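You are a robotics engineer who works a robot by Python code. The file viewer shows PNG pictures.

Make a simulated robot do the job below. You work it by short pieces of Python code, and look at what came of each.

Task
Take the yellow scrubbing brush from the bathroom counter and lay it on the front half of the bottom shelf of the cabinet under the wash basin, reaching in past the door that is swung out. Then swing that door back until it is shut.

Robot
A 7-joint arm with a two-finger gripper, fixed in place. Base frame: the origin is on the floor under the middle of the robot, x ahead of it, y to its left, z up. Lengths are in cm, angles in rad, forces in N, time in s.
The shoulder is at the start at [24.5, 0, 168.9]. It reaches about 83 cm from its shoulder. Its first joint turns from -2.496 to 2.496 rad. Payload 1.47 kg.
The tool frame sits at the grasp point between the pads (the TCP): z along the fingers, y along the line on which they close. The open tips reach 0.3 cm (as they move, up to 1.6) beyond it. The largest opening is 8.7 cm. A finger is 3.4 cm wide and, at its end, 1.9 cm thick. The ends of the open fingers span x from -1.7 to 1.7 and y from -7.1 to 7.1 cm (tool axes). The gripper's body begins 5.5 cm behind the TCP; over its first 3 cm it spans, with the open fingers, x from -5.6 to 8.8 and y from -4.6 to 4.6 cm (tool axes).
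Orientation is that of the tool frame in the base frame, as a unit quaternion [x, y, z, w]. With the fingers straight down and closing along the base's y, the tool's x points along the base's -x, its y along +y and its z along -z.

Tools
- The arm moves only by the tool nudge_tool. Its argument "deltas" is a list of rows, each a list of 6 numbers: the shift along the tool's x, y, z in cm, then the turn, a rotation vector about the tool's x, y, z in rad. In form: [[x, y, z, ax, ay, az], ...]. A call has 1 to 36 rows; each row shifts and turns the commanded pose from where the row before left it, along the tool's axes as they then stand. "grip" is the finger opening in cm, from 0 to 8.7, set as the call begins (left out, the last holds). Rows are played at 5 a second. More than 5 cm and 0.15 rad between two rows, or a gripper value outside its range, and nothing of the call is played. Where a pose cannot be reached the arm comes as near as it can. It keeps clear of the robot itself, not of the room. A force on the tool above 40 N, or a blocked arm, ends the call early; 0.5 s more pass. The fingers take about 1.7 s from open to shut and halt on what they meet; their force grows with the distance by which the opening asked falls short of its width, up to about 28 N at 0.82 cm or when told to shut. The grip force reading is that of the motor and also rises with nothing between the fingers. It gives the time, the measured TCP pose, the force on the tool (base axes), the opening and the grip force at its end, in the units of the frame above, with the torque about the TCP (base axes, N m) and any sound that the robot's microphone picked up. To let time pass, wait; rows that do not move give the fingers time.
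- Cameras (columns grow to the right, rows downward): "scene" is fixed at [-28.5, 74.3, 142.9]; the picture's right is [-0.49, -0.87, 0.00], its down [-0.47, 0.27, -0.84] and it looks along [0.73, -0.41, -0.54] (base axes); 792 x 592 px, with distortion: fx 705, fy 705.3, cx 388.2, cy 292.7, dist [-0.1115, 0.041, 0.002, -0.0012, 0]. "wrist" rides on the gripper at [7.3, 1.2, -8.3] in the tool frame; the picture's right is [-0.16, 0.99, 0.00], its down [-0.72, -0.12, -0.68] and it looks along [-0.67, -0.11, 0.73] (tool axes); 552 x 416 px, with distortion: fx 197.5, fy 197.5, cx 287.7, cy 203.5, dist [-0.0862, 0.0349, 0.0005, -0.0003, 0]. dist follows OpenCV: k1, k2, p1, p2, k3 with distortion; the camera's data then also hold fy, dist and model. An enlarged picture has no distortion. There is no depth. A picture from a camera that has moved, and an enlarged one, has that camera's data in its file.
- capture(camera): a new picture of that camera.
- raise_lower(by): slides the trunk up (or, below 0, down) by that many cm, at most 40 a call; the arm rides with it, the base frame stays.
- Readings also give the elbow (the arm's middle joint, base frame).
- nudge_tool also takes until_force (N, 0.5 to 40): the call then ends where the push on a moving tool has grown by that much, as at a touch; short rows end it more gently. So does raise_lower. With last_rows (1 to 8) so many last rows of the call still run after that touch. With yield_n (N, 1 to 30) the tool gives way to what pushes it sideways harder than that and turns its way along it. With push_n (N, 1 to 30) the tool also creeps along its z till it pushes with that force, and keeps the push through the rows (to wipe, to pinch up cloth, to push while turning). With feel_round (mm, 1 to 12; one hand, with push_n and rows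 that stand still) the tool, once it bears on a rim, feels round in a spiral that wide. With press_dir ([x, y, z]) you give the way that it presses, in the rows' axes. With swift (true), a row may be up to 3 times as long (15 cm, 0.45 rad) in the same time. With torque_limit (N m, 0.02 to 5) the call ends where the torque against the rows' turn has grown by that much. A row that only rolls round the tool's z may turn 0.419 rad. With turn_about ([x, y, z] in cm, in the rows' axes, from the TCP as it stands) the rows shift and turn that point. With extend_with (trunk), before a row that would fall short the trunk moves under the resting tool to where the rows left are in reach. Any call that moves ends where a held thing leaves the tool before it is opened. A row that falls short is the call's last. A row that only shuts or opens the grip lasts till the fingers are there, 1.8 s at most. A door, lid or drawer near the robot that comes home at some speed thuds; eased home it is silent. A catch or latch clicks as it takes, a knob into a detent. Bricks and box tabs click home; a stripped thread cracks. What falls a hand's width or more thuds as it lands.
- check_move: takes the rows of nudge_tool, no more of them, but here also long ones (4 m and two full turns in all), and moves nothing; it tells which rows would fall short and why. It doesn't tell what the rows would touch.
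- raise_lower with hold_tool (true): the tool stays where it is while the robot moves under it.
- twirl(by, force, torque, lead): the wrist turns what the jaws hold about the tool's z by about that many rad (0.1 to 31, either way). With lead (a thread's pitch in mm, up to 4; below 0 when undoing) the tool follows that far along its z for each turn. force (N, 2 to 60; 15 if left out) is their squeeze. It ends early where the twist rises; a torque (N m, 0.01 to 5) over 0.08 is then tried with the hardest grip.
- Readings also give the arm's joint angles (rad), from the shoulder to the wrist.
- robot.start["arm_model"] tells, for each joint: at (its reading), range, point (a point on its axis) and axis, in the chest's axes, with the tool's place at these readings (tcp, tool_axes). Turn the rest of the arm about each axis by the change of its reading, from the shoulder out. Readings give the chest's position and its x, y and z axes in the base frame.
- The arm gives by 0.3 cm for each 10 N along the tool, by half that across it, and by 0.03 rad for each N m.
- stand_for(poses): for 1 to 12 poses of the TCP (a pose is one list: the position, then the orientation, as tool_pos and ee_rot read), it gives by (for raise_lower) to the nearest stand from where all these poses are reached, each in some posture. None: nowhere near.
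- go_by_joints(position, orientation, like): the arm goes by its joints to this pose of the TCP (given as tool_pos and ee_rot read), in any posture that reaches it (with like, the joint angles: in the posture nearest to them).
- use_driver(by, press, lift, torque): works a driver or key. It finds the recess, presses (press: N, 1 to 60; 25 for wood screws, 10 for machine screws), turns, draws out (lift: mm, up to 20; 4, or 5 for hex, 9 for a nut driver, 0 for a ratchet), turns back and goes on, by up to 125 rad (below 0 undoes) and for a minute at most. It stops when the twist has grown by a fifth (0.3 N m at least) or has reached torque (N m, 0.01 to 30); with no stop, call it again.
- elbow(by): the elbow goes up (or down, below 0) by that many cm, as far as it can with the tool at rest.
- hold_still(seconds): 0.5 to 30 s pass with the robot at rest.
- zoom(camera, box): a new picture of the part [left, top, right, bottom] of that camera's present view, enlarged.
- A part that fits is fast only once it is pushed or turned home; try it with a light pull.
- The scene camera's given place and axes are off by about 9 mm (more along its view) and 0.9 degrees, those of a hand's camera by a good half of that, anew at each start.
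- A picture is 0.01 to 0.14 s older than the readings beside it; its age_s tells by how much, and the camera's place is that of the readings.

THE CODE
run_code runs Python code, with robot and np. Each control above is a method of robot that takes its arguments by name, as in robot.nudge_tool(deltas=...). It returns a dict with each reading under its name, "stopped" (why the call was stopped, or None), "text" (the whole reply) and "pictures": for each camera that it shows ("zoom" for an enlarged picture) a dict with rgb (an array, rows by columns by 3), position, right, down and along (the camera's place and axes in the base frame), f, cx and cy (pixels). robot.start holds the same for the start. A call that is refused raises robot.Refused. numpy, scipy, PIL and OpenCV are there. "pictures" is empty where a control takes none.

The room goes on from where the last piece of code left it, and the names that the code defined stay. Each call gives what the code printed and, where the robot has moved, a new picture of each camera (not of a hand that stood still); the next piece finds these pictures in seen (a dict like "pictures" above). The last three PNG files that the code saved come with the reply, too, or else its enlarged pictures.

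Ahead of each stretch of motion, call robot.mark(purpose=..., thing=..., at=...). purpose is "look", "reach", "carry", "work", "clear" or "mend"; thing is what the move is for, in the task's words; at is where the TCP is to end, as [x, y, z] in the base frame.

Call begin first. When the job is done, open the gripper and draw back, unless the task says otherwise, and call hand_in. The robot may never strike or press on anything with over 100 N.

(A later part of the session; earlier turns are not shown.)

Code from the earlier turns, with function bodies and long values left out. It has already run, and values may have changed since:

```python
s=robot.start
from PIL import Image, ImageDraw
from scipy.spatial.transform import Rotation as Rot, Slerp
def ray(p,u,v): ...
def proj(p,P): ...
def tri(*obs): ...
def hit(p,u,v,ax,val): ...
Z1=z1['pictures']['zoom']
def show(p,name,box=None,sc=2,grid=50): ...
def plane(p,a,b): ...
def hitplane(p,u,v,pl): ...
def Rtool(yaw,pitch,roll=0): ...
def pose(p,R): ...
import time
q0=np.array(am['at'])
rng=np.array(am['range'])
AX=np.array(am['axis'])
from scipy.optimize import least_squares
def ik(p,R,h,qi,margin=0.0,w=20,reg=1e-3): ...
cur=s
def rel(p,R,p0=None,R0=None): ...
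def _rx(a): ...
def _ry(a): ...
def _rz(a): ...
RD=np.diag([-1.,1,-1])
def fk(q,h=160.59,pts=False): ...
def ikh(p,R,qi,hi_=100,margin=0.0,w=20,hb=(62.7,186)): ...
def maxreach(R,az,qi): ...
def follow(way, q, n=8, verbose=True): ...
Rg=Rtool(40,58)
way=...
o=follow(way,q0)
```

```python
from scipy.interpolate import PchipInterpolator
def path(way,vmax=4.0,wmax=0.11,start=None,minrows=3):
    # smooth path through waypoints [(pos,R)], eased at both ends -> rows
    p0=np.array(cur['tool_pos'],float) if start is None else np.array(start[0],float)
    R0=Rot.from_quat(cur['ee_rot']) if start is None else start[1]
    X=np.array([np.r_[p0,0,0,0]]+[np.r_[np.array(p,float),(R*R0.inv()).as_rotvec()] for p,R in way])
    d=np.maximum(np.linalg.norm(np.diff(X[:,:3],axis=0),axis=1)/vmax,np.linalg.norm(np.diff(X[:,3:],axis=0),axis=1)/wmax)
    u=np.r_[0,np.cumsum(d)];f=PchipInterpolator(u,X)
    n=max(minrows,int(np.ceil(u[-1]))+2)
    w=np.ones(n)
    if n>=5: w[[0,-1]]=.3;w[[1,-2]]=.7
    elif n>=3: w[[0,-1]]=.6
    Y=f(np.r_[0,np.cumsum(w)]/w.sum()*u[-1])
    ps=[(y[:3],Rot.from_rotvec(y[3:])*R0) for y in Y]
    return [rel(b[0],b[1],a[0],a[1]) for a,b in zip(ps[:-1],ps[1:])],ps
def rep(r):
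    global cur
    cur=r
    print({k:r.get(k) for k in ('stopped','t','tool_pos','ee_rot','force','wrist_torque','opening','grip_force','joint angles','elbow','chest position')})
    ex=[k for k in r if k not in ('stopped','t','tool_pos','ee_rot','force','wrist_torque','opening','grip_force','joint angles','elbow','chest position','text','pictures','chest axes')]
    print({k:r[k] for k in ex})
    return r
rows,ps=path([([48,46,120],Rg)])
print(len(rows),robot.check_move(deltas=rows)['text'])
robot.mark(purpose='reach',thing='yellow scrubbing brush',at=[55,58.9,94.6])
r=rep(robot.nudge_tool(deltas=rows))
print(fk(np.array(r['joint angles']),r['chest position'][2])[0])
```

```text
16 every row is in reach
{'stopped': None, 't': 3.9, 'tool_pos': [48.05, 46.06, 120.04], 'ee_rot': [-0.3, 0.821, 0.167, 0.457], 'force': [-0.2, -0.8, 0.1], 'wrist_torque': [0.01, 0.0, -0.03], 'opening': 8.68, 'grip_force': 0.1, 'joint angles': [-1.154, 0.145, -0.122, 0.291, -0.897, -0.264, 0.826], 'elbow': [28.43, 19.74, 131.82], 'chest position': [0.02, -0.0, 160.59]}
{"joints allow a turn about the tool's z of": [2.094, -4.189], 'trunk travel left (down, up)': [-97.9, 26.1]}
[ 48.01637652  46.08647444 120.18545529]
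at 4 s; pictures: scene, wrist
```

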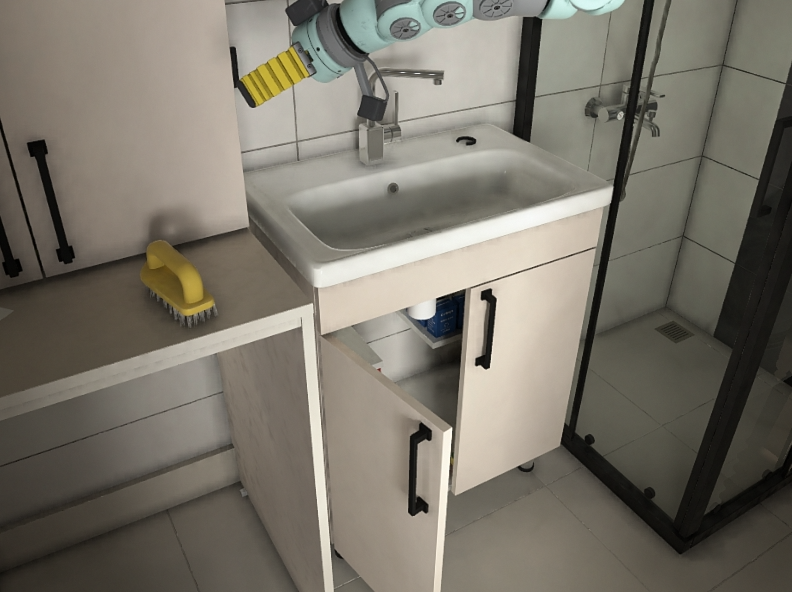

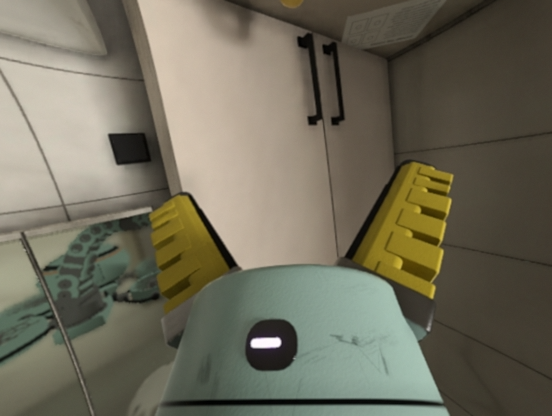

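```python
W1=seen['wrist'];S1=seen['scene'];r1=cur
Z7=robot.zoom(camera='scene',box=[220,0,410,140])['pictures']['zoom']
def T(r=None):
    r=r or cur
    return np.array(r['tool_pos']),Rot.from_quat(r['ee_rot'])
p,R=T()
im=Image.fromarray(Z7['rgb']);d=ImageDraw.Draw(im)
for P in [(0,0,0),(7.3,1.2,-8.3),(1.7,7.1,0),(-1.7,7.1,0),(8.8,0,-5.5),(0,0,-5.5),(0,0,-12.2)]:
    u,v=proj(Z7,p+R.apply(P))[0];d.ellipse([u-3,v-3,u+3,v+3],outline=(255,0,0));d.text((u+4,v),str(P),fill=(255,0,0))
im.save('a.png')
print('upper cabinet handle',tri((S1,37,148),(W1,313,121)),tri((S1,65,255),(W1,304,41)))
```

```text
upper cabinet handle (array([ 72.11,  72.16, 109.03]), [0.19, 0.19]) (array([72.14, 72.32, 92.25]), [0.18, 0.18])
at 4 s; pictures: a.png
```

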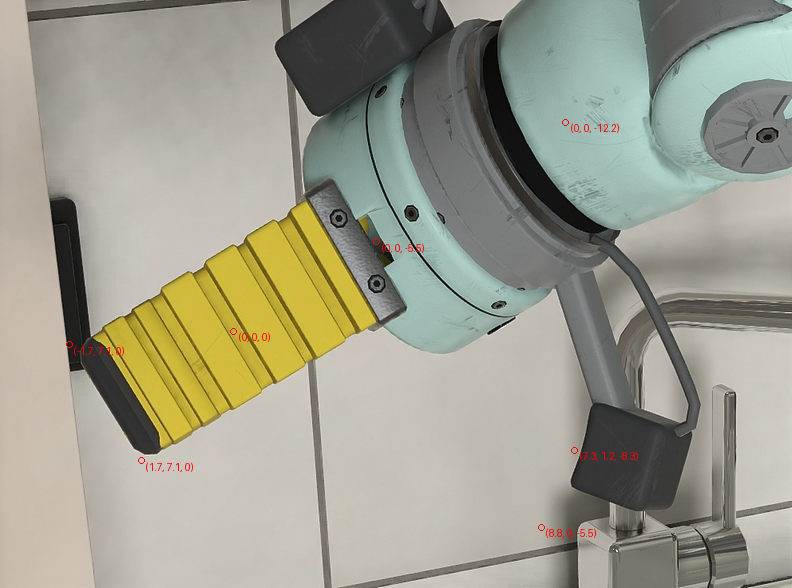

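```python
o=follow([(p,R,160.6),(p,R,125.6)],np.array(cur['joint angles']))
robot.mark(purpose='reach',thing='yellow scrubbing brush',at=[55,58.9,94.6])
r=rep(robot.raise_lower(by=-35,hold_tool=True))
if r['stopped'] is None and abs(r['tool_pos'][2]-120)<1.5:
    r=rep(robot.raise_lower(by=-16.5))
```

```text
[ 48.   46.1 120. ] 125.6 q [-1.18  0.36 -0.26  0.45 -0.97 -0.61  0.03] err 0.0 0.0 worst 0.0
{'stopped': None, 't': 10.3, 'tool_pos': [48.07, 46.07, 120.07], 'ee_rot': [-0.3, 0.821, 0.167, 0.457], 'force': [0.1, -0.1, -0.2], 'wrist_torque': [-0.01, -0.02, 0.01], 'opening': 8.68, 'grip_force': 0.1, 'joint angles': [-1.309, 0.361, -0.094, 0.463, -0.749, -0.641, 0.082], 'elbow': [29.07, 28.65, 116.54], 'chest position': [0.09, -0.0, 125.65]}
{'trunk travel left (down, up)': [-62.9, 61.1]}
{'stopped': None, 't': 12.8, 'tool_pos': [48.0, 46.17, 103.57], 'ee_rot': [-0.3, 0.821, 0.167, 0.457], 'force': [0.3, 0.1, -0.7], 'wrist_torque': [0.0, 0.01, 0.0], 'opening': 8.68, 'grip_force': 0.2, 'joint angles': [-1.306, 0.361, -0.099, 0.463, -0.756, -0.641, 0.08], 'elbow': [29.05, 28.71, 100.33], 'chest position': [0.04, -0.03, 109.28]}
{'trunk travel left (down, up)': [-46.4, 77.6]}
at 13 s; pictures: scene, wrist
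```

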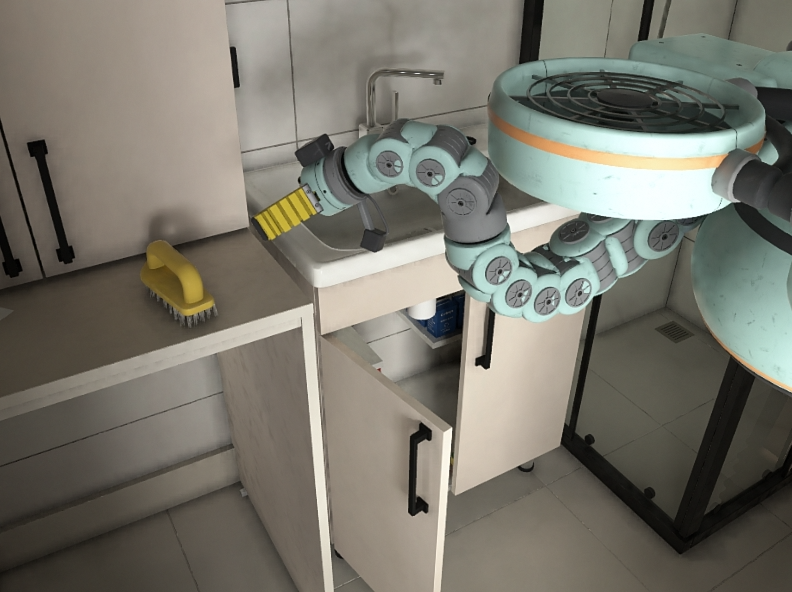

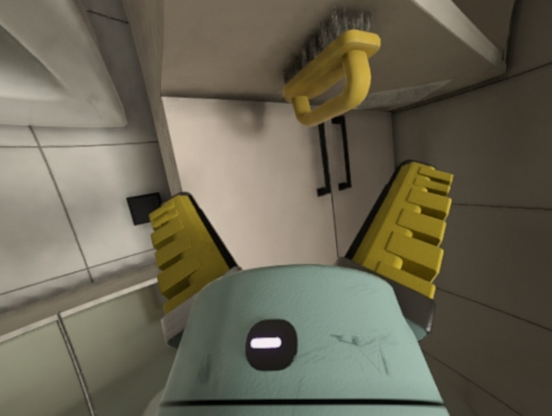

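```python
W2=seen['wrist'];S2=seen['scene'];r2=cur
Z8=robot.zoom(camera='wrist',box=[245,0,425,135])['pictures']['zoom']
show(Z8,'a.png',sc=2)
show(Z1,'b.png',box=[180,100,580,520],sc=2)
```

```text
at 13 s; pictures: a.png, b.png
```

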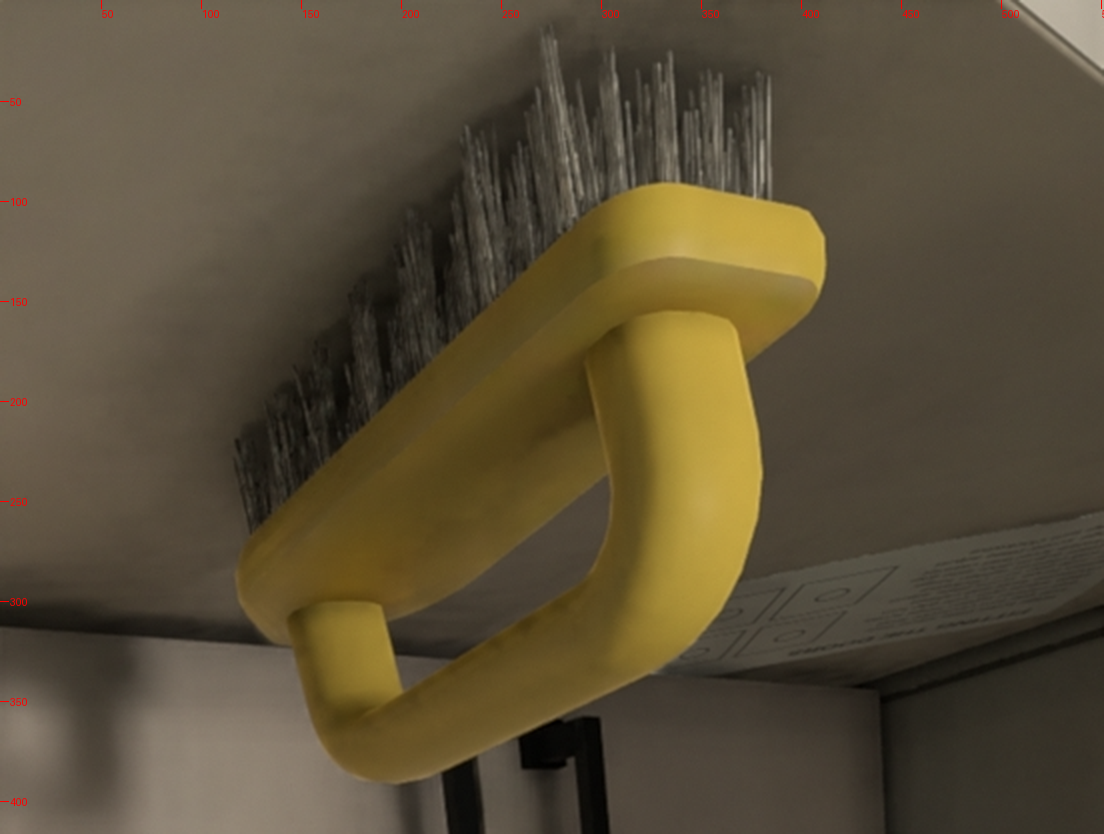

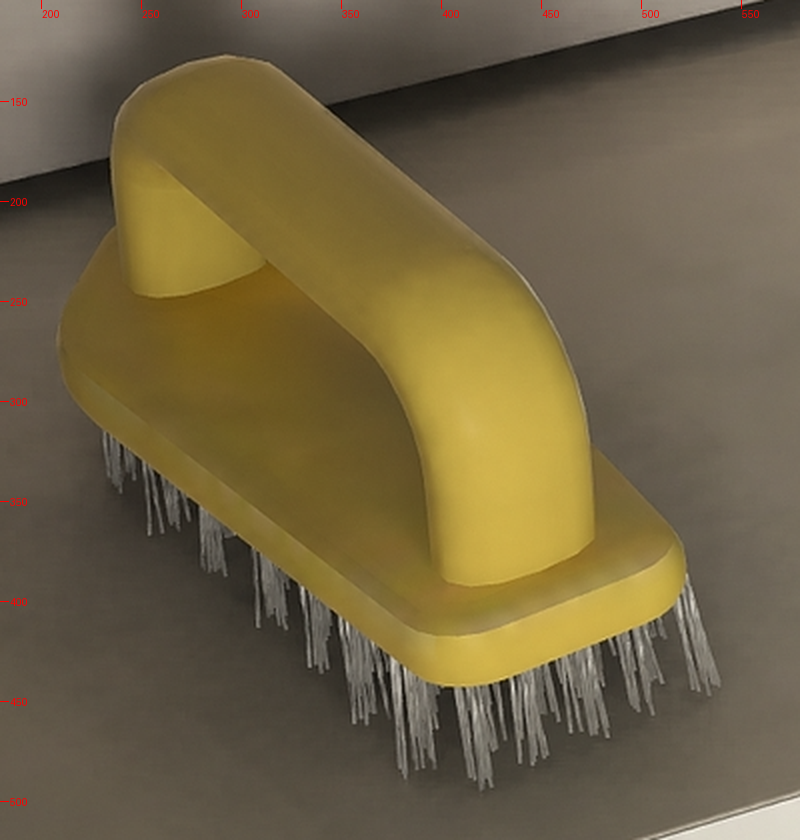

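```python
print('tuft near-right',tri((Z1,535,444),(Z8,273,15)))
print('tuft 2',tri((Z1,503,455),(Z8,304,25)))
print('tuft near-left',tri((Z1,421,492),(Z8,380,36)))
print('near post foot (outer mid)',tri((Z1,443,388),(Z8,346,156)))
print('far post foot (inner mid)',tri((Z1,284,243),(Z8,173,300)))
print('base near top edge mid',tri((Z1,462,404),(Z8,371,132)))
# bar axis: intersect mid-planes
pa=plane(Z1,(305,184),(365,236)); 
def midplane(p,l1,l2):
    o,n1=plane(p,*l1);_,n2=plane(p,*l2)
    if n1@n2<0:n2=-n2
    n=n1+n2;return (o,n/np.linalg.norm(n)),n1,n2
A,a1,a2=midplane(Z1,((262,184),(360,268)),((330,143),(420,217)))
B,b1,b2=midplane(Z8,((200,347),(287,296)),((230,382),(315,340)))
dd=np.cross(A[1],B[1]);dd/=np.linalg.norm(dd);dd*=np.sign(dd[0]);print('dir',dd,np.degrees(np.arctan2(dd[1],dd[0])))
for x in (53,55,57,60):
    X=np.linalg.solve(np.array([A[1],B[1],[1,0,0]]),[A[0]@A[1],B[0]@B[1],x]);print(X.round(2),'half widths',round(abs((X-A[0])@a1),2),round(abs((X-B[0])@b1),2))
print('far end',hit(Z8,119,290,2,91),hit(Z8,143,322,2,91.3))
print('counter back corner',tri((Z1,665,78),(W2,161,96)))
# duct ring: rim ellipse, for trial heights
for z in (112,116,120,124):
    P=np.array([hit(S2,*q,2,z) for q in [(495,88),(530,63),(600,58),(700,72),(765,115),(740,132),(650,135),(550,120)]])
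    Am=np.c_[2*P[:,:2],np.ones(len(P))];c=np.linalg.lstsq(Am,(P[:,:2]**2).sum(1),rcond=None)[0];print(z,c[:2].round(1),np.sqrt(c[2]+c[0]**2+c[1]**2).round(1))
```

```text
tuft near-right (array([51.21, 56.05, 88.37]), [0.12, 0.12])
tuft 2 (array([51.  , 57.18, 88.44]), [0.11, 0.11])
tuft near-left (array([50.33, 60.07, 88.35]), [0.07, 0.07])
near post foot (outer mid) (array([50.84, 58.71, 91.68]), [0.12, 0.12])
far post foot (inner mid) (array([62.29, 60.83, 91.75]), [0.16, 0.16])
base near top edge mid (array([49.78, 58.43, 91.63]), [0.14, 0.14])
dir [0.98081195 0.19494769 0.00182401] 11.241686625207386
[53.   59.02 95.84] half widths 1.21 0.92
[55.   59.42 95.84] half widths 1.21 0.95
[57.   59.81 95.84] half widths 1.21 0.98
[60.   60.41 95.85] half widths 1.22 1.02
far end [64.05 58.74 91.  ] [67.09 62.46 91.3 ]
counter back corner (array([72.83, 43.53, 89.02]), [0.34, 0.34])
112 [43.6 -7.7] 19.6
116 [34.3  2.9] 17.1
120 [25.  13.5] 14.5
124 [15.6 24.1] 12.0
at 13 s; pictures: none, as the robot has not moved
```

```python
p,R=T()
def intool(pic,u,v,ax,val,r=None):
    p,R=T(r);o,d=ray(pic,u,v);o=R.inv().apply(o-p);d=R.inv().apply(d);return (o+d*(val-o[ax])/d[ax]).round(2)
print([intool(W2,*q,0,1.7) for q in [(400,167),(372,212),(345,257),(190,195),(236,267)]])
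for yaw,pit in ((34,66),(36,65),(38,65),(40,65),(40,62)):
    Rg=Rtool(yaw,pit);G=np.array([55.2,59.45,95.6])+Rg.apply([0,0.5,0])
    Pre=G-np.array([np.cos(np.radians(yaw)),np.sin(np.radians(yaw)),0])*2.8+[0,0,5]
    rows,ps=path([(Pre,Rg),(G,Rg)],vmax=3)
    print(yaw,pit,G.round(2),np.hypot(G[0]-24.5,G[1]).round(2),robot.check_move(deltas=rows)['text'])
    o=follow([(p,R,109.28),(Pre,Rg,109.28),(G,Rg,109.28)],np.array(cur['joint angles']))
```

```text
[array([ 1.7 ,  5.49, -0.96]), array([ 1.7 ,  3.42, -3.52]), array([ 1.7 ,  2.08, -5.25]), array([ 1.7 , -4.72, -1.05]), array([ 1.7 , -1.41, -5.28])]
34 66 [54.92 59.86 95.6 ] 67.15 every row is in reach
[ 52.6  58.3 100.6] 109.3 q [-1.31  0.49 -0.03  0.15 -0.78 -0.39  0.75] err 0.0 0.0 worst 0.0
[54.9 59.9 95.6] 109.3 q [-1.28  0.56 -0.02 -0.03 -0.99 -0.27  1.16] err 0.15 0.005 worst 0.15
36 65 [54.91 59.85 95.6 ] 67.13 every row is in reach
[ 52.6  58.2 100.6] 109.3 q [-1.29  0.48 -0.04  0.16 -0.72 -0.39  0.67] err 0.0 0.0 worst 0.0
[54.9 59.9 95.6] 109.3 q [-1.27  0.54 -0.02  0.01 -0.87 -0.28  1.  ] err 0.0 0.0 worst 0.0
38 65 [54.89 59.84 95.6 ] 67.12 every row is in reach
[ 52.7  58.1 100.6] 109.3 q [-1.27  0.47 -0.04  0.18 -0.68 -0.4   0.61] err 0.0 0.0 worst 0.0
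[54.9 59.8 95.6] 109.3 q [-1.26  0.5  -0.02  0.06 -0.77 -0.29  0.85] err 0.0 0.0 worst 0.0
40 65 [54.88 59.83 95.6 ] 67.1 every row is in reach
[ 52.7  58.  100.6] 109.3 q [-1.25  0.46 -0.05  0.2  -0.63 -0.4   0.55] err 0.0 0.0 worst 0.0
[54.9 59.8 95.6] 109.3 q [-1.25  0.49 -0.02  0.09 -0.7  -0.3   0.76] err 0.0 0.0 worst 0.0
40 62 [54.88 59.83 95.6 ] 67.1 every row is in reach
[ 52.7  58.  100.6] 109.3 q [-1.24  0.48 -0.05  0.18 -0.6  -0.41  0.54] err 0.0 0.0 worst 0.0
[54.9 59.8 95.6] 109.3 q [-1.24  0.51 -0.02  0.06 -0.67 -0.3   0.75] err 0.0 0.0 worst 0.0
at 13 s; pictures: scene, wrist
```

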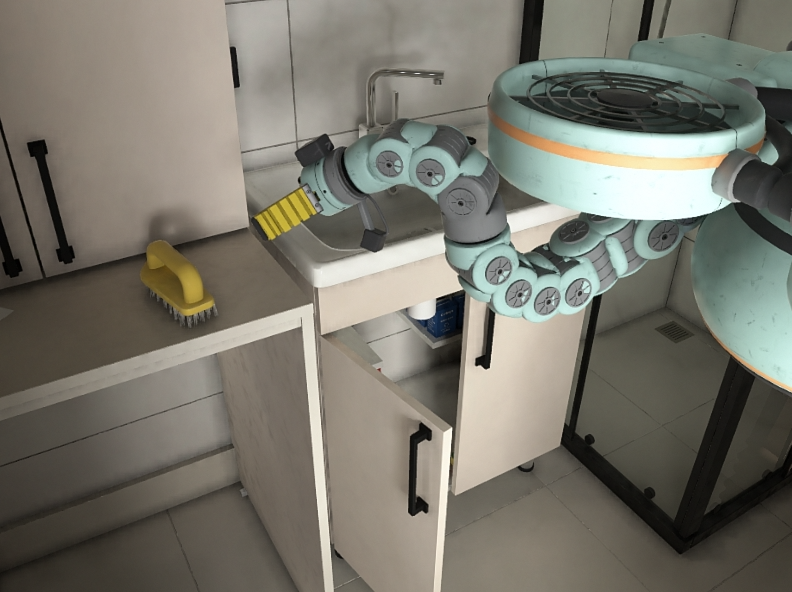

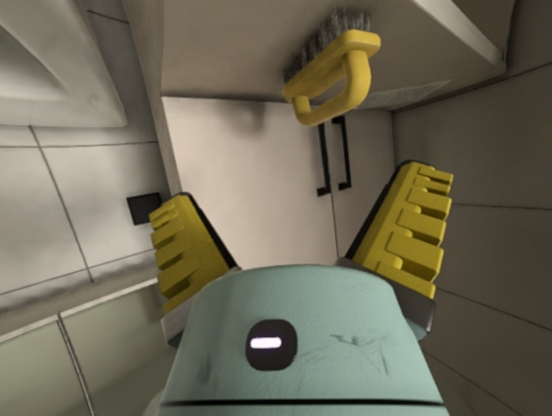

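```python
yaw,pit=38,64
Rg=Rtool(yaw,pit);G=np.array([55.2,59.45,95.6])+Rg.apply([0,0.3,0])
Pre=G-np.array([np.cos(np.radians(yaw)),np.sin(np.radians(yaw)),0])*2.3+[0,0,4.6]
rows,ps=path([(Pre,Rg)],vmax=3)
robot.mark(purpose='reach',thing='yellow scrubbing brush',at=[float(x) for x in G.round(1)])
r=rep(robot.nudge_tool(deltas=rows))
```

```text
{'stopped': None, 't': 14.5, 'tool_pos': [53.51, 58.38, 99.97], 'ee_rot': [-0.273, 0.803, 0.169, 0.501], 'force': [0.4, 0.0, -0.2], 'wrist_torque': [0.03, 0.0, 0.0], 'opening': 8.68, 'grip_force': 0.2, 'joint angles': [-1.21, 0.485, -0.072, 0.152, -0.691, -0.386, 0.656], 'elbow': [33.53, 32.26, 103.68], 'chest position': [0.03, -0.03, 109.27]}
{"joints allow a turn about the tool's z of": [2.269, -4.189], 'trunk travel left (down, up)': [-46.4, 77.6]}
at 15 s; pictures: scene, wrist
```

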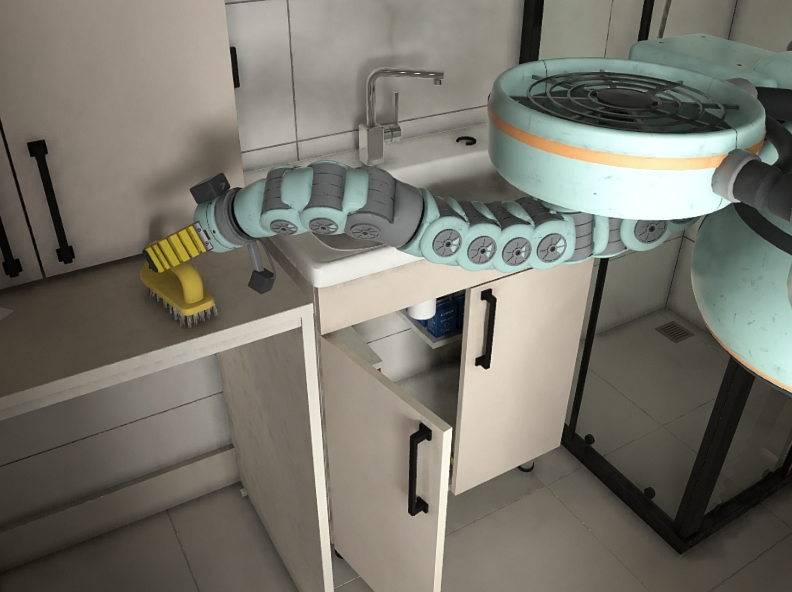

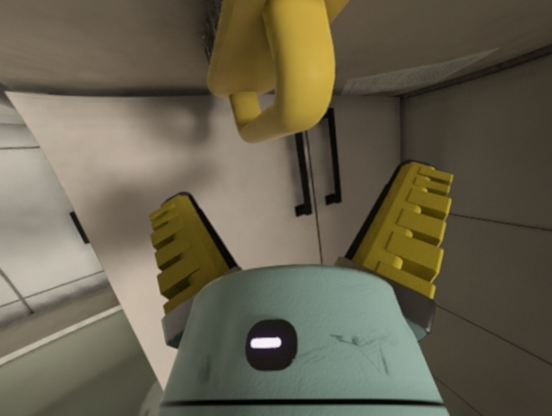

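```python
W3=seen['wrist'];r3=cur
def overlay(pic,lines,name,sc=2):
    im=Image.fromarray(pic['rgb']);im=im.resize((int(im.width*sc),int(im.height*sc)),Image.LANCZOS);d=ImageDraw.Draw(im)
    for L in lines:
        L=np.array(L,float)
        if len(L)>1:
            Q=np.concatenate([np.linspace(a,b,12) for a,b in zip(L[:-1],L[1:])]);Q=Q[(Q-pic['position'])@pic['along']>0.5]
            if len(Q)>1: d.line([tuple(x) for x in (proj(pic,Q)+.5)*sc],fill=(255,0,0))
        for u,v in (proj(pic,L)+.5)*sc: d.ellipse([u-3,v-3,u+3,v+3],outline=(0,0,255))
    im.save(name)
bx=lambda x,z:[x,59.42+(x-55)*0.1988,z]
H=[bx(51.6,91.7),bx(51.6,94),bx(53.3,95.85),bx(55.2,95.85),bx(61.4,95.85),bx(63.1,94),bx(63.1,91.7)]
overlay(W3,[H],'a.png')
print(tri((W3,243,92),(Z8,173,300)))
```

```text
(array([62.2 , 60.66, 91.96]), [0.01, 0.01])
at 15 s; pictures: a.png
```

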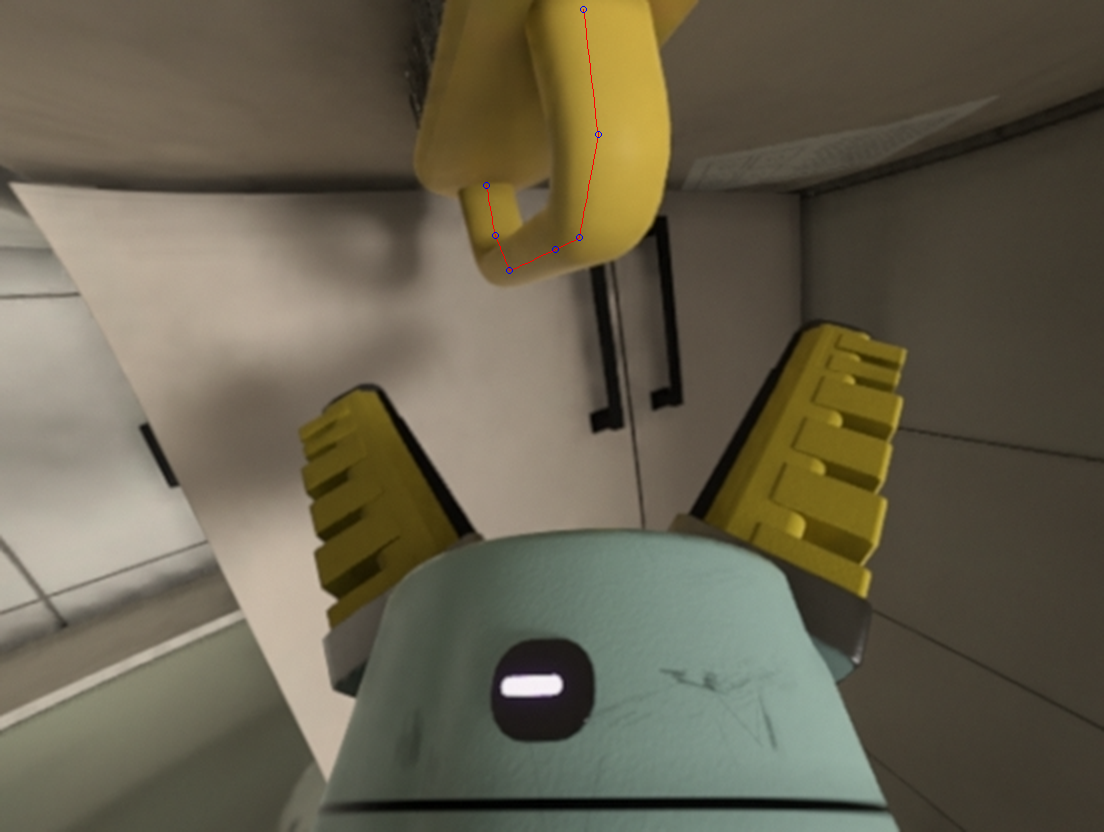

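```python
rows,ps=path([(G,Rg)],vmax=1.8)
print(len(rows),robot.check_move(deltas=rows)['text'])
r=rep(robot.nudge_tool(deltas=rows))
```

```text
5 every row is in reach
{'stopped': None, 't': 16.0, 'tool_pos': [54.82, 59.52, 95.88], 'ee_rot': [-0.278, 0.802, 0.173, 0.501], 'force': [0.7, -1.3, -0.6], 'wrist_torque': [0.01, -0.01, -0.01], 'opening': 8.68, 'grip_force': 0.0, 'joint angles': [-1.241, 0.499, -0.03, 0.079, -0.73, -0.309, 0.801], 'elbow': [34.5, 32.78, 102.42], 'chest position': [0.03, -0.03, 109.27]}
{"joints allow a turn about the tool's z of": [2.269, -4.189], 'trunk travel left (down, up)': [-46.4, 77.6]}
at 16 s; pictures: scene, wrist
```

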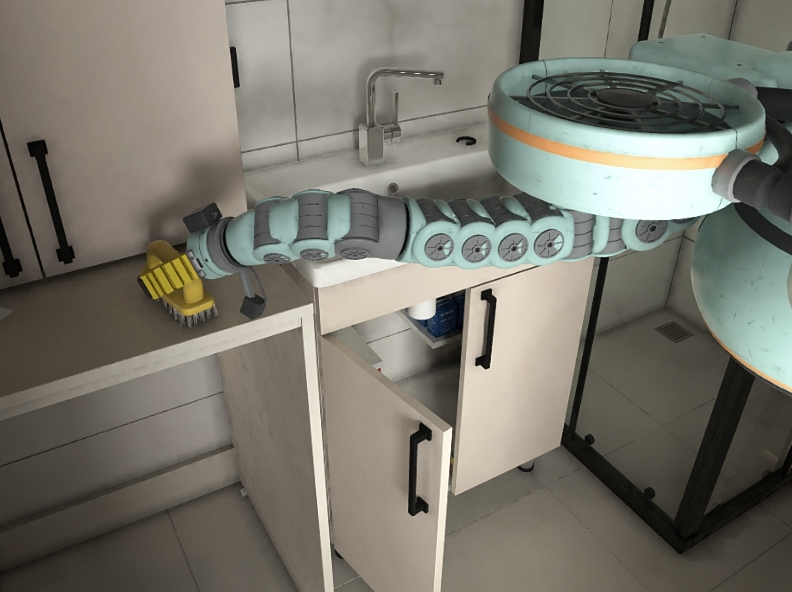

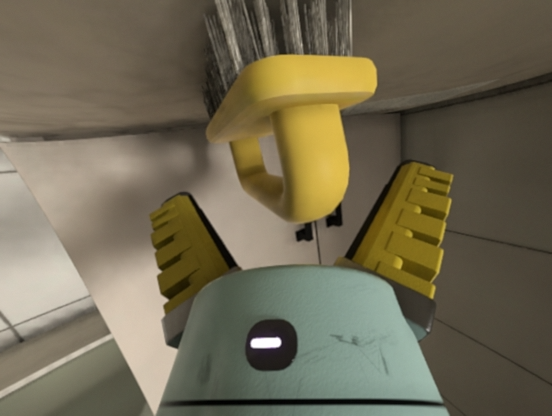

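```python
W4=seen['wrist'];r4=cur
r=rep(robot.nudge_tool(deltas=[[0,0,0,0,0,0]],grip=0))
Z9=robot.zoom(camera='scene',box=[110,190,310,340])['pictures']['zoom']
```

```text
{'stopped': None, 't': 18.2, 'tool_pos': [54.88, 59.57, 95.89], 'ee_rot': [-0.276, 0.801, 0.174, 0.502], 'force': [-0.4, -0.6, 2.9], 'wrist_torque': [0.02, -0.01, -0.09], 'opening': 1.86, 'grip_force': 30.1, 'joint angles': [-1.243, 0.499, -0.03, 0.079, -0.733, -0.309, 0.805], 'elbow': [34.39, 32.83, 102.69], 'chest position': [0.05, -0.0, 109.27]}
{'mean force': [0.21, 0.06, 1.06], "joints allow a turn about the tool's z of": [2.269, -4.189], 'trunk travel left (down, up)': [-46.4, 77.6]}
at 18 s; pictures: scene, wrist, 203_zoom.png
```

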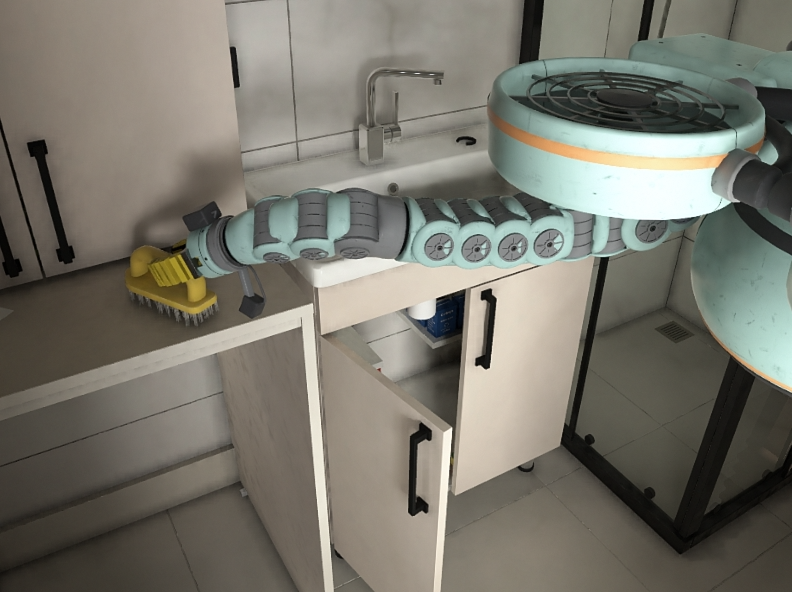

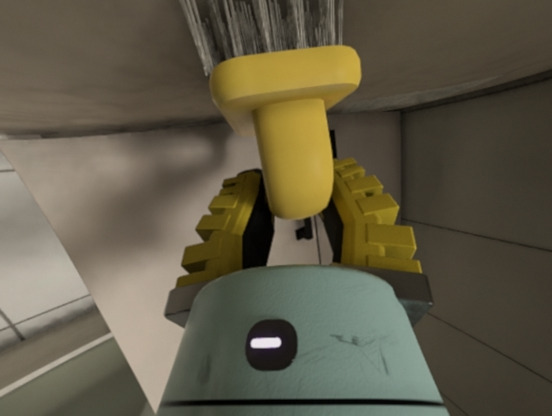

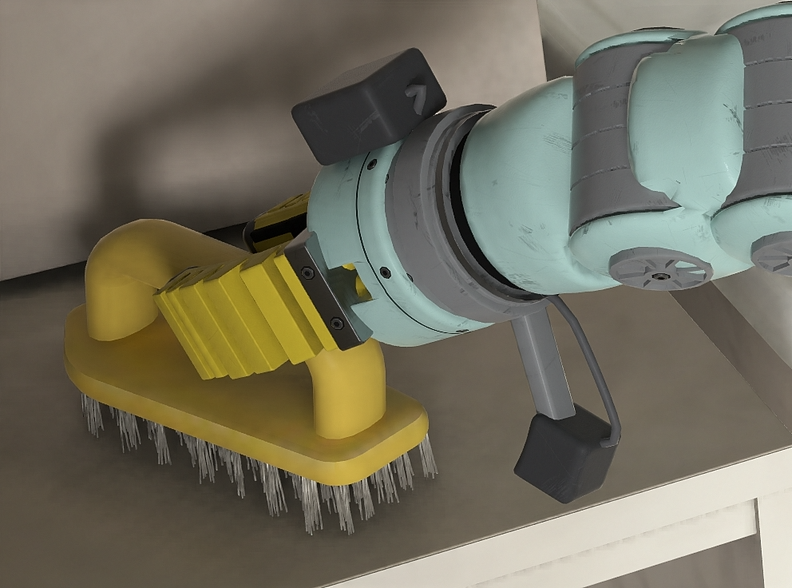

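```python
W5=seen['wrist'];r5=cur
pG,RG=T()
print('tufts',[hit(Z9,*q,2,88.3) for q in [(90,434),(311,533),(348,532),(432,475)]],'posts',hit(Z9,360,435,2,91.7),hit(Z9,130,337,2,91.7),'far end',hit(Z9,66,325,2,91.6))
zt=RG.apply([0,0,1]);print('yaw',np.degrees(np.arctan2(zt[1],zt[0])),'pitch',np.degrees(np.arccos(-zt[2])),'yaxis',RG.apply([0,1,0]))
ux=np.array([np.cos(np.radians(38)),np.sin(np.radians(38)),0]);uy=np.array([-ux[1],ux[0],0])
BR=np.array([RG.inv().apply(a*ux+b*uy+[0,0,c]) for a in (-5.3,0,5,10.5) for b,c in ((-3,-7.6),(3,-7.6),(-3,-4),(3,-4),(0,0.9))])
def sdbox(P,lo,hi):
    lo=np.array(lo,float);hi=np.array(hi,float);q=np.abs(P-(lo+hi)/2)-(hi-lo)/2
    return np.linalg.norm(np.maximum(q,0),axis=1)+np.minimum(q.max(1),0)
HINGE=np.array([63.0,35.5,0])
def obst(P,ang=79.5):
    D={'counter':sdbox(P,[47.5,43.3,0],[110,130,88.3]),'upper':sdbox(P,[69,43.3,88],[110,130,200]),'basin':sdbox(P,[59.8,-29,79],[105,39,86.5]),'apron':sdbox(P,[62.4,-29,70],[105,37,80]),
       'rdoor':sdbox(P,[62.6,-29,10],[64.6,4.4,70]),'rhandle':sdbox(P,[58.8,-.7,49],[63,2,69.3]),'side':sdbox(P,[64.5,34,10],[105,36,70]),'shelf':sdbox(P,[64.6,-29,10],[105,36,12.5]),'bottles':sdbox(P,[86,15,10],[105,36,40]),'floor':P[:,2]}
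    if ang is not None:
        a=np.radians(ang);e1=np.array([-np.sin(a),-np.cos(a),0]);e2=np.array([-np.cos(a),np.sin(a),0])
        Q=P-HINGE;Q=np.c_[Q@e1,Q@e2,Q[:,2]]
        D['door']=sdbox(Q,[0,-1.3,10],[31,0.5,70]);D['handle']=sdbox(Q,[26,0,49],[29,4.5,69.3])
    return D
def body(q,h,brush=True,half=2.8):
    P=fk(q,h,True);p,R=fk(q,h)
    pts=list(P[1:-1]);rad=[5.]*len(pts)
    for c,r_ in (((0,0,-9),4.6),((8.2,1.2,-9.4),2.3),((-5,0,-8),2.2),((0,half-1,0),1.8),((0,1-half,0),1.8),((0,3,-4),2),((0,-3,-4),2)):
        pts.append(p+R@np.array(c));rad.append(r_)
    if brush:
        for b in BR: pts.append(p+R@b);rad.append(0)
    return np.array(pts),np.array(rad)
def sim(ps,h,q,brush=True,half=2.8,ang=79.5,every=1):
    for i,(p,R) in enumerate(ps):
        q,e,er=ik(p,R,h,q,margin=0.005,reg=0.3)
        P,rad=body(q,h,brush,half);D={k:round(float((v-rad).min()),1) for k,v in obst(P,ang).items()}
        if i%every==0 or i==len(ps)-1: print(i,np.round(p,1),q.round(2),round(e,2),sorted(D.items(),key=lambda x:x[1])[:3])
    return q
way=[([53.5,56.5,100.3],Rtool(39,64)),([49,38,100],Rtool(44,58)),([47.5,24,91],Rtool(40,48)),([47,14,77],Rtool(28,48)),([48.5,11,63.5],Rtool(20,64))]
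rows,ps=path(way,vmax=3.5)
print(len(rows),robot.check_move(deltas=rows)['text'])
q=sim(ps,109.27,np.array(cur['joint angles']))
_,ps2=path([([71,17,22.5],Rtool(17,64)),([71,17,19.5],Rtool(17,64))],start=([48.5,11,23.5],Rtool(20,64)))
q=sim(ps2,69.3,q)
```

```text
tufts [array([60.81, 65.58, 88.3 ]), array([50.78, 60.33, 88.3 ]), array([50.21, 59.21, 88.3 ]), array([52.15, 55.6 , 88.3 ])] posts [50.66 58.14 91.7 ] [60.98 63.47 91.7 ] far end [63.15 65.28 91.6 ]
yaw 38.129387554599475 pitch 64.18465689316362 yaxis [-0.61681284  0.78710813  0.00164391]
23 would fall short: row 10, 11, 12, 13, 14, 15, 16, 17, 18, 19, 20, 21, 22, 23 (row 10: joint 3, 4 at its end (1 is at the shoulder); short by 2.0 cm and 0.017 rad; the last pose is in reach with the trunk moved by 10.0 cm; with extend_with the robot looks for a place from which the rows are in reach)
0 [54.9 59.6 95.9] [-1.24  0.5  -0.03  0.08 -0.73 -0.31  0.81] 0.0 [('counter', -0.0), ('upper', 4.0), ('basin', 16.7)]
1 [54.6 59.1 97. ] [-1.23  0.48 -0.04  0.12 -0.7  -0.34  0.73] 0.01 [('counter', 1.1), ('upper', 4.3), ('basin', 16.5)]
2 [54.  57.8 99.4] [-1.2   0.46 -0.07  0.18 -0.66 -0.39  0.6 ] 0.01 [('counter', 3.4), ('upper', 4.9), ('basin', 16.3)]
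3 [ 53.2  55.5 100.3] [-1.17  0.42 -0.1   0.26 -0.65 -0.44  0.46] 0.01 [('counter', 4.3), ('upper', 5.8), ('basin', 15.3)]
4 [ 52.2  52.6 100.3] [-1.16  0.37 -0.12  0.34 -0.66 -0.49  0.32] 0.0 [('counter', 4.2), ('upper', 6.8), ('basin', 13.9)]
5 [ 51.3  49.1 100.2] [-1.17  0.33 -0.15  0.42 -0.68 -0.54  0.17] 0.0 [('counter', 4.0), ('upper', 7.9), ('basin', 11.9)]
6 [ 50.4  45.5 100.2] [-1.18  0.3  -0.16  0.49 -0.71 -0.59  0.02] 0.0 [('counter', 3.7), ('upper', 9.0), ('basin', 10.2)]
7 [ 49.7  41.8 100.1] [-1.21  0.28 -0.16  0.55 -0.76 -0.63 -0.12] 0.0 [('counter', 3.4), ('basin', 8.3), ('upper', 9.9)]
8 [ 49.1  38.4 100. ] [-1.24  0.27 -0.17  0.6  -0.84 -0.68 -0.26] 0.0 [('counter', 3.1), ('basin', 6.5), ('upper', 10.6)]
9 [48.6 35.3 99.5] [-1.27  0.27 -0.25  0.63 -1.08 -0.68 -0.47] 0.0 [('counter', 2.2), ('basin', 4.7), ('upper', 11.7)]
10 [48.3 32.2 97.9] [-1.24  0.31 -0.55  0.64 -1.59 -0.56 -0.71] 0.67 [('counter', 2.5), ('basin', 3.5), ('apron', 10.1)]
11 [47.9 29.2 95.8] [-1.22  0.31 -0.56  0.64 -1.69 -0.57 -0.73] 1.72 [('basin', 3.2), ('counter', 4.9), ('apron', 8.4)]
12 [47.7 26.5 93.3] [-1.2   0.3  -0.53  0.64 -1.71 -0.6  -0.73] 2.7 [('basin', 2.5), ('apron', 7.0), ('counter', 7.6)]
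13 [47.5 23.9 90.9] [-1.18  0.28 -0.52  0.64 -1.72 -0.61 -0.72] 3.69 [('basin', 2.4), ('apron', 6.2), ('counter', 10.0)]
14 [47.3 21.6 88.5] [-1.16  0.25 -0.53  0.64 -1.72 -0.59 -0.67] 4.71 [('basin', 1.9), ('apron', 4.8), ('door', 7.8)]
15 [47.2 19.2 85.9] [-1.16  0.19 -0.56  0.64 -1.7  -0.54 -0.54] 5.72 [('basin', 1.1), ('apron', 4.0), ('door', 6.1)]
16 [47.1 17.1 83. ] [-1.25  0.08 -0.54  0.64 -1.57 -0.46 -0.26] 6.55 [('basin', 1.3), ('apron', 3.2), ('door', 6.6)]
17 [47.  15.3 80. ] [-1.3  -0.13 -0.33  0.64 -1.08 -0.35  0.3 ] 6.65 [('apron', 3.1), ('basin', 4.6), ('door', 8.1)]
18 [47.  14.  76.9] [-0.97 -0.22 -0.15  0.64 -0.57 -0.3   0.32] 5.35 [('apron', 4.3), ('basin', 7.2), ('door', 10.3)]
19 [47.1 12.9 73.8] [-0.81 -0.24 -0.09  0.64 -0.38 -0.29  0.26] 3.35 [('apron', 4.8), ('basin', 9.1), ('rdoor', 11.5)]
20 [47.5 12.  70.5] [-0.71 -0.25 -0.07  0.64 -0.3  -0.29  0.23] 0.76 [('apron', 5.2), ('rdoor', 10.1), ('basin', 10.4)]
21 [47.9 11.4 67. ] [-0.63 -0.25 -0.07  0.59 -0.34 -0.2   0.27] 0.0 [('apron', 5.6), ('rdoor', 8.9), ('rhandle', 9.9)]
22 [48.3 11.1 64.6] [-0.53 -0.23 -0.08  0.53 -0.39 -0.11  0.29] 0.0 [('apron', 6.4), ('rdoor', 8.3), ('rhandle', 9.3)]
23 [48.5 11.  63.5] [-0.48 -0.23 -0.08  0.5  -0.41 -0.07  0.3 ] 0.0 [('apron', 6.9), ('rdoor', 8.0), ('rhandle', 9.1)]
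0 [48.5 11.  23.5] [-0.48 -0.23 -0.08  0.5  -0.41 -0.07  0.3 ] 0.0 [('shelf', 6.2), ('rdoor', 8.0), ('door', 15.5)]
1 [50.5 11.5 23.5] [-0.47 -0.2  -0.06  0.49 -0.39 -0.08  0.3 ] 0.0 [('shelf', 4.7), ('rdoor', 7.9), ('door', 15.4)]
2 [54.9 12.7 23.5] [-0.45 -0.14 -0.03  0.46 -0.34 -0.1   0.31] 0.0 [('shelf', 3.4), ('rdoor', 7.4), ('side', 15.1)]
3 [60.3 14.1 23.4] [-0.43 -0.07 -0.01  0.41 -0.3  -0.11  0.32] 0.0 [('shelf', 3.3), ('rdoor', 5.5), ('side', 13.7)]
4 [64.7 15.3 23.3] [-0.41 -0.01  0.    0.36 -0.29 -0.11  0.33] 0.0 [('shelf', 3.2), ('rdoor', 5.0), ('bottles', 10.4)]
5 [68.  16.2 23.2] [-0.39  0.04 -0.    0.31 -0.31 -0.09  0.34] 0.0 [('shelf', 3.0), ('rdoor', 4.9), ('bottles', 7.1)]
6 [70.1 16.8 22.9] [-0.36  0.08 -0.02  0.27 -0.37 -0.07  0.36] 0.0 [('shelf', 2.8), ('rdoor', 4.6), ('bottles', 5.0)]
7 [71.  17.  22.6] [-0.32  0.1  -0.04  0.24 -0.43 -0.06  0.38] 0.0 [('shelf', 2.4), ('bottles', 4.1), ('rdoor', 4.6)]
8 [71.  17.  20.9] [-0.07  0.11 -0.15  0.19 -0.63 -0.01  0.32] 0.04 [('shelf', 0.8), ('bottles', 4.1), ('rdoor', 4.6)]
9 [71.  17.  19.5] [ 0.13  0.13 -0.22  0.13 -0.25  0.05 -0.24] 0.03 [('shelf', -0.6), ('bottles', 4.1), ('rdoor', 4.6)]
at 18 s; pictures: scene, wrist
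```

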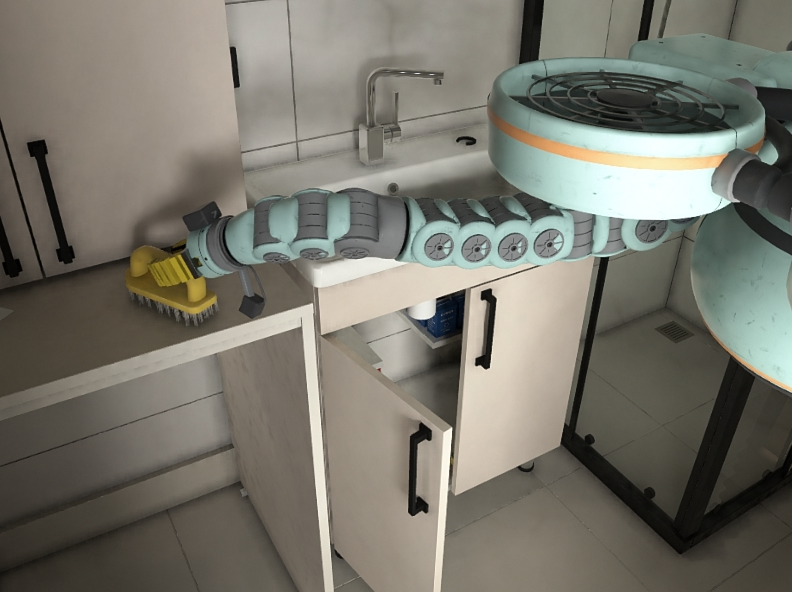

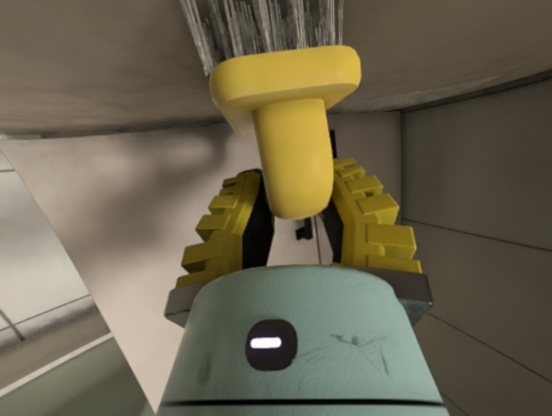

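```python
def mkBR(byaw):
    ux=np.array([np.cos(np.radians(byaw)),np.sin(np.radians(byaw)),0]);uy=np.array([-ux[1],ux[0],0])
    return np.array([RG.inv().apply(a*ux+(b+0.6)*uy+[0,0,c]) for a in (-5.5,2.5,10.5) for b,c in ((-3,-7.6),(3,-7.6),(-3,-4),(3,-4),(0,0.5))])
BR=mkBR(30)
def ypr(R):
    z=R[:,2];yaw=np.degrees(np.arctan2(z[1],z[0]));pit=np.degrees(np.arccos(-z[2]))
    return round(yaw),round(pit),round(np.degrees((Rtool(yaw,pit).inv()*Rot.from_matrix(R)).as_rotvec()[2]))
GE=np.array([1,3,2,4,1,3,1.])
def optimise(qa,qb,h,N=12,clr=4.5,init=None):
    def node(q,i):
        P,rad=body(q,h);p,R=fk(q,h)
        D=obst(P);c=min(clr,1.5+2.0*i)
        return p,R,np.concatenate([2*np.maximum(0,c-(D[k]-rad)) for k in ('counter','basin','apron','door','handle','rhandle')]+[[4*R[2,1],2*(-R[2,2]-0.44),2*q[2]]])
    cache={}
    def f(x):
        Q=np.vstack([qa,x.reshape(-1,7),qb]);ns=[]
        for i,q in enumerate(Q):
            k=(i,q.tobytes())
            if k not in cache: cache[k]=node(q,i)
            ns.append(cache[k])
        Pp=np.array([n[0] for n in ns]);RR=np.array([n[1].ravel() for n in ns])
        return np.concatenate([n[2] for n in ns[1:-1]]+[0.3*np.diff(Pp,axis=0).ravel(),0.4*np.diff(Pp,2,axis=0).ravel(),5*np.diff(RR,axis=0).ravel(),3*(np.diff(Q,axis=0)*GE).ravel()])
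    x0=(np.linspace(qa,qb,N+1)[1:-1] if init is None else init[1:-1]).ravel()
    m=np.array([.1,.03,.1,.035,.1,.03,.1]);lo=np.tile(rng[:,0]+m,N-1);hi=np.tile(rng[:,1]-m,N-1)
    r=least_squares(f,np.clip(x0,lo+1e-4,hi-1e-4),bounds=(lo,hi),max_nfev=50)
    Q=np.vstack([qa,r.x.reshape(-1,7),qb]);print('cost',r.cost)
    for q in Q:
        p,R=fk(q,h);P,rad=body(q,h);D={k:round(float((v-rad).min()),1) for k,v in obst(P).items()}
        print(p.round(1),ypr(R),q.round(2),sorted(D.items(),key=lambda x:x[1])[:2])
    return Q
qa=np.array(cur['joint angles'])
qb,e,_=ik([48,14,64],Rtool(28,58),109.27,np.array([-.5,-.23,0,.5,0,-.07,0]),reg=0.3);print(qb,e)
t0=time.time()
qm=np.array([-1.15,.25,-.05,.55,-.3,-.6,0])
Q=optimise(qa,qb,109.27,init=np.vstack([np.linspace(qa,qm,7),np.linspace(qm,qb,7)[1:]]));print(time.time()-t0)
```

```text
[-0.55488843 -0.21805221 -0.07201866  0.5329897  -0.09408923 -0.1536878
 -0.0240869 ] 0.002937767746739148
cost 91.60894903327767
[54.7 59.7 96.1] (38, 64, 0) [-1.24  0.5  -0.03  0.08 -0.73 -0.31  0.8 ] [('counter', 0.2), ('upper', 4.0)]
[53.4 56.1 99.4] (33, 64, -1) [-1.23  0.45 -0.08  0.21 -0.77 -0.43  0.65] [('counter', 3.5), ('upper', 5.1)]
[ 51.9  51.9 101.4] (30, 63, -2) [-1.23  0.4  -0.12  0.31 -0.85 -0.51  0.47] [('counter', 5.3), ('upper', 6.5)]
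[ 50.4  47.1 102.6] (28, 62, -2) [-1.25  0.37 -0.16  0.39 -0.98 -0.57  0.28] [('counter', 6.2), ('upper', 8.0)]
[ 48.9  42.2 102.9] (28, 59, -3) [-1.3   0.35 -0.21  0.47 -1.15 -0.61  0.06] [('counter', 6.1), ('basin', 9.2)]
[ 47.7  37.5 101.8] (27, 56, -4) [-1.35  0.32 -0.25  0.53 -1.34 -0.63 -0.16] [('counter', 4.4), ('basin', 7.0)]
[46.8 33.7 97.9] (27, 48, -8) [-1.35  0.3  -0.32  0.57 -1.51 -0.65 -0.36] [('counter', 4.3), ('basin', 4.4)]
[47.1 32.4 92.1] (37, 39, -5) [-1.22  0.26 -0.43  0.6  -1.47 -0.65 -0.54] [('basin', 4.3), ('counter', 4.4)]
[49.  31.8 86.1] (54, 34, 3) [-0.96  0.2  -0.53  0.61 -1.23 -0.65 -0.74] [('basin', 4.1), ('counter', 4.2)]
[50.7 27.5 81.1] (79, 65, 13) [-0.25 -0.03 -0.4   0.61  0.33 -0.65 -0.95] [('door', 3.5), ('basin', 4.1)]
[51.2 19.2 71.9] (54, 57, 3) [-0.2  -0.14 -0.17  0.61  0.47 -0.46 -0.87] [('door', 4.0), ('apron', 4.2)]
[49.9 15.9 67.2] (37, 55, 0) [-0.38 -0.19 -0.09  0.58  0.26 -0.29 -0.51] [('apron', 5.4), ('door', 9.2)]
[48. 14. 64.] (28, 58, 0) [-0.55 -0.22 -0.07  0.53 -0.09 -0.15 -0.02] [('apron', 8.2), ('rdoor', 11.5)]
2.170651912689209
at 18 s; pictures: none, as the robot has not moved
```

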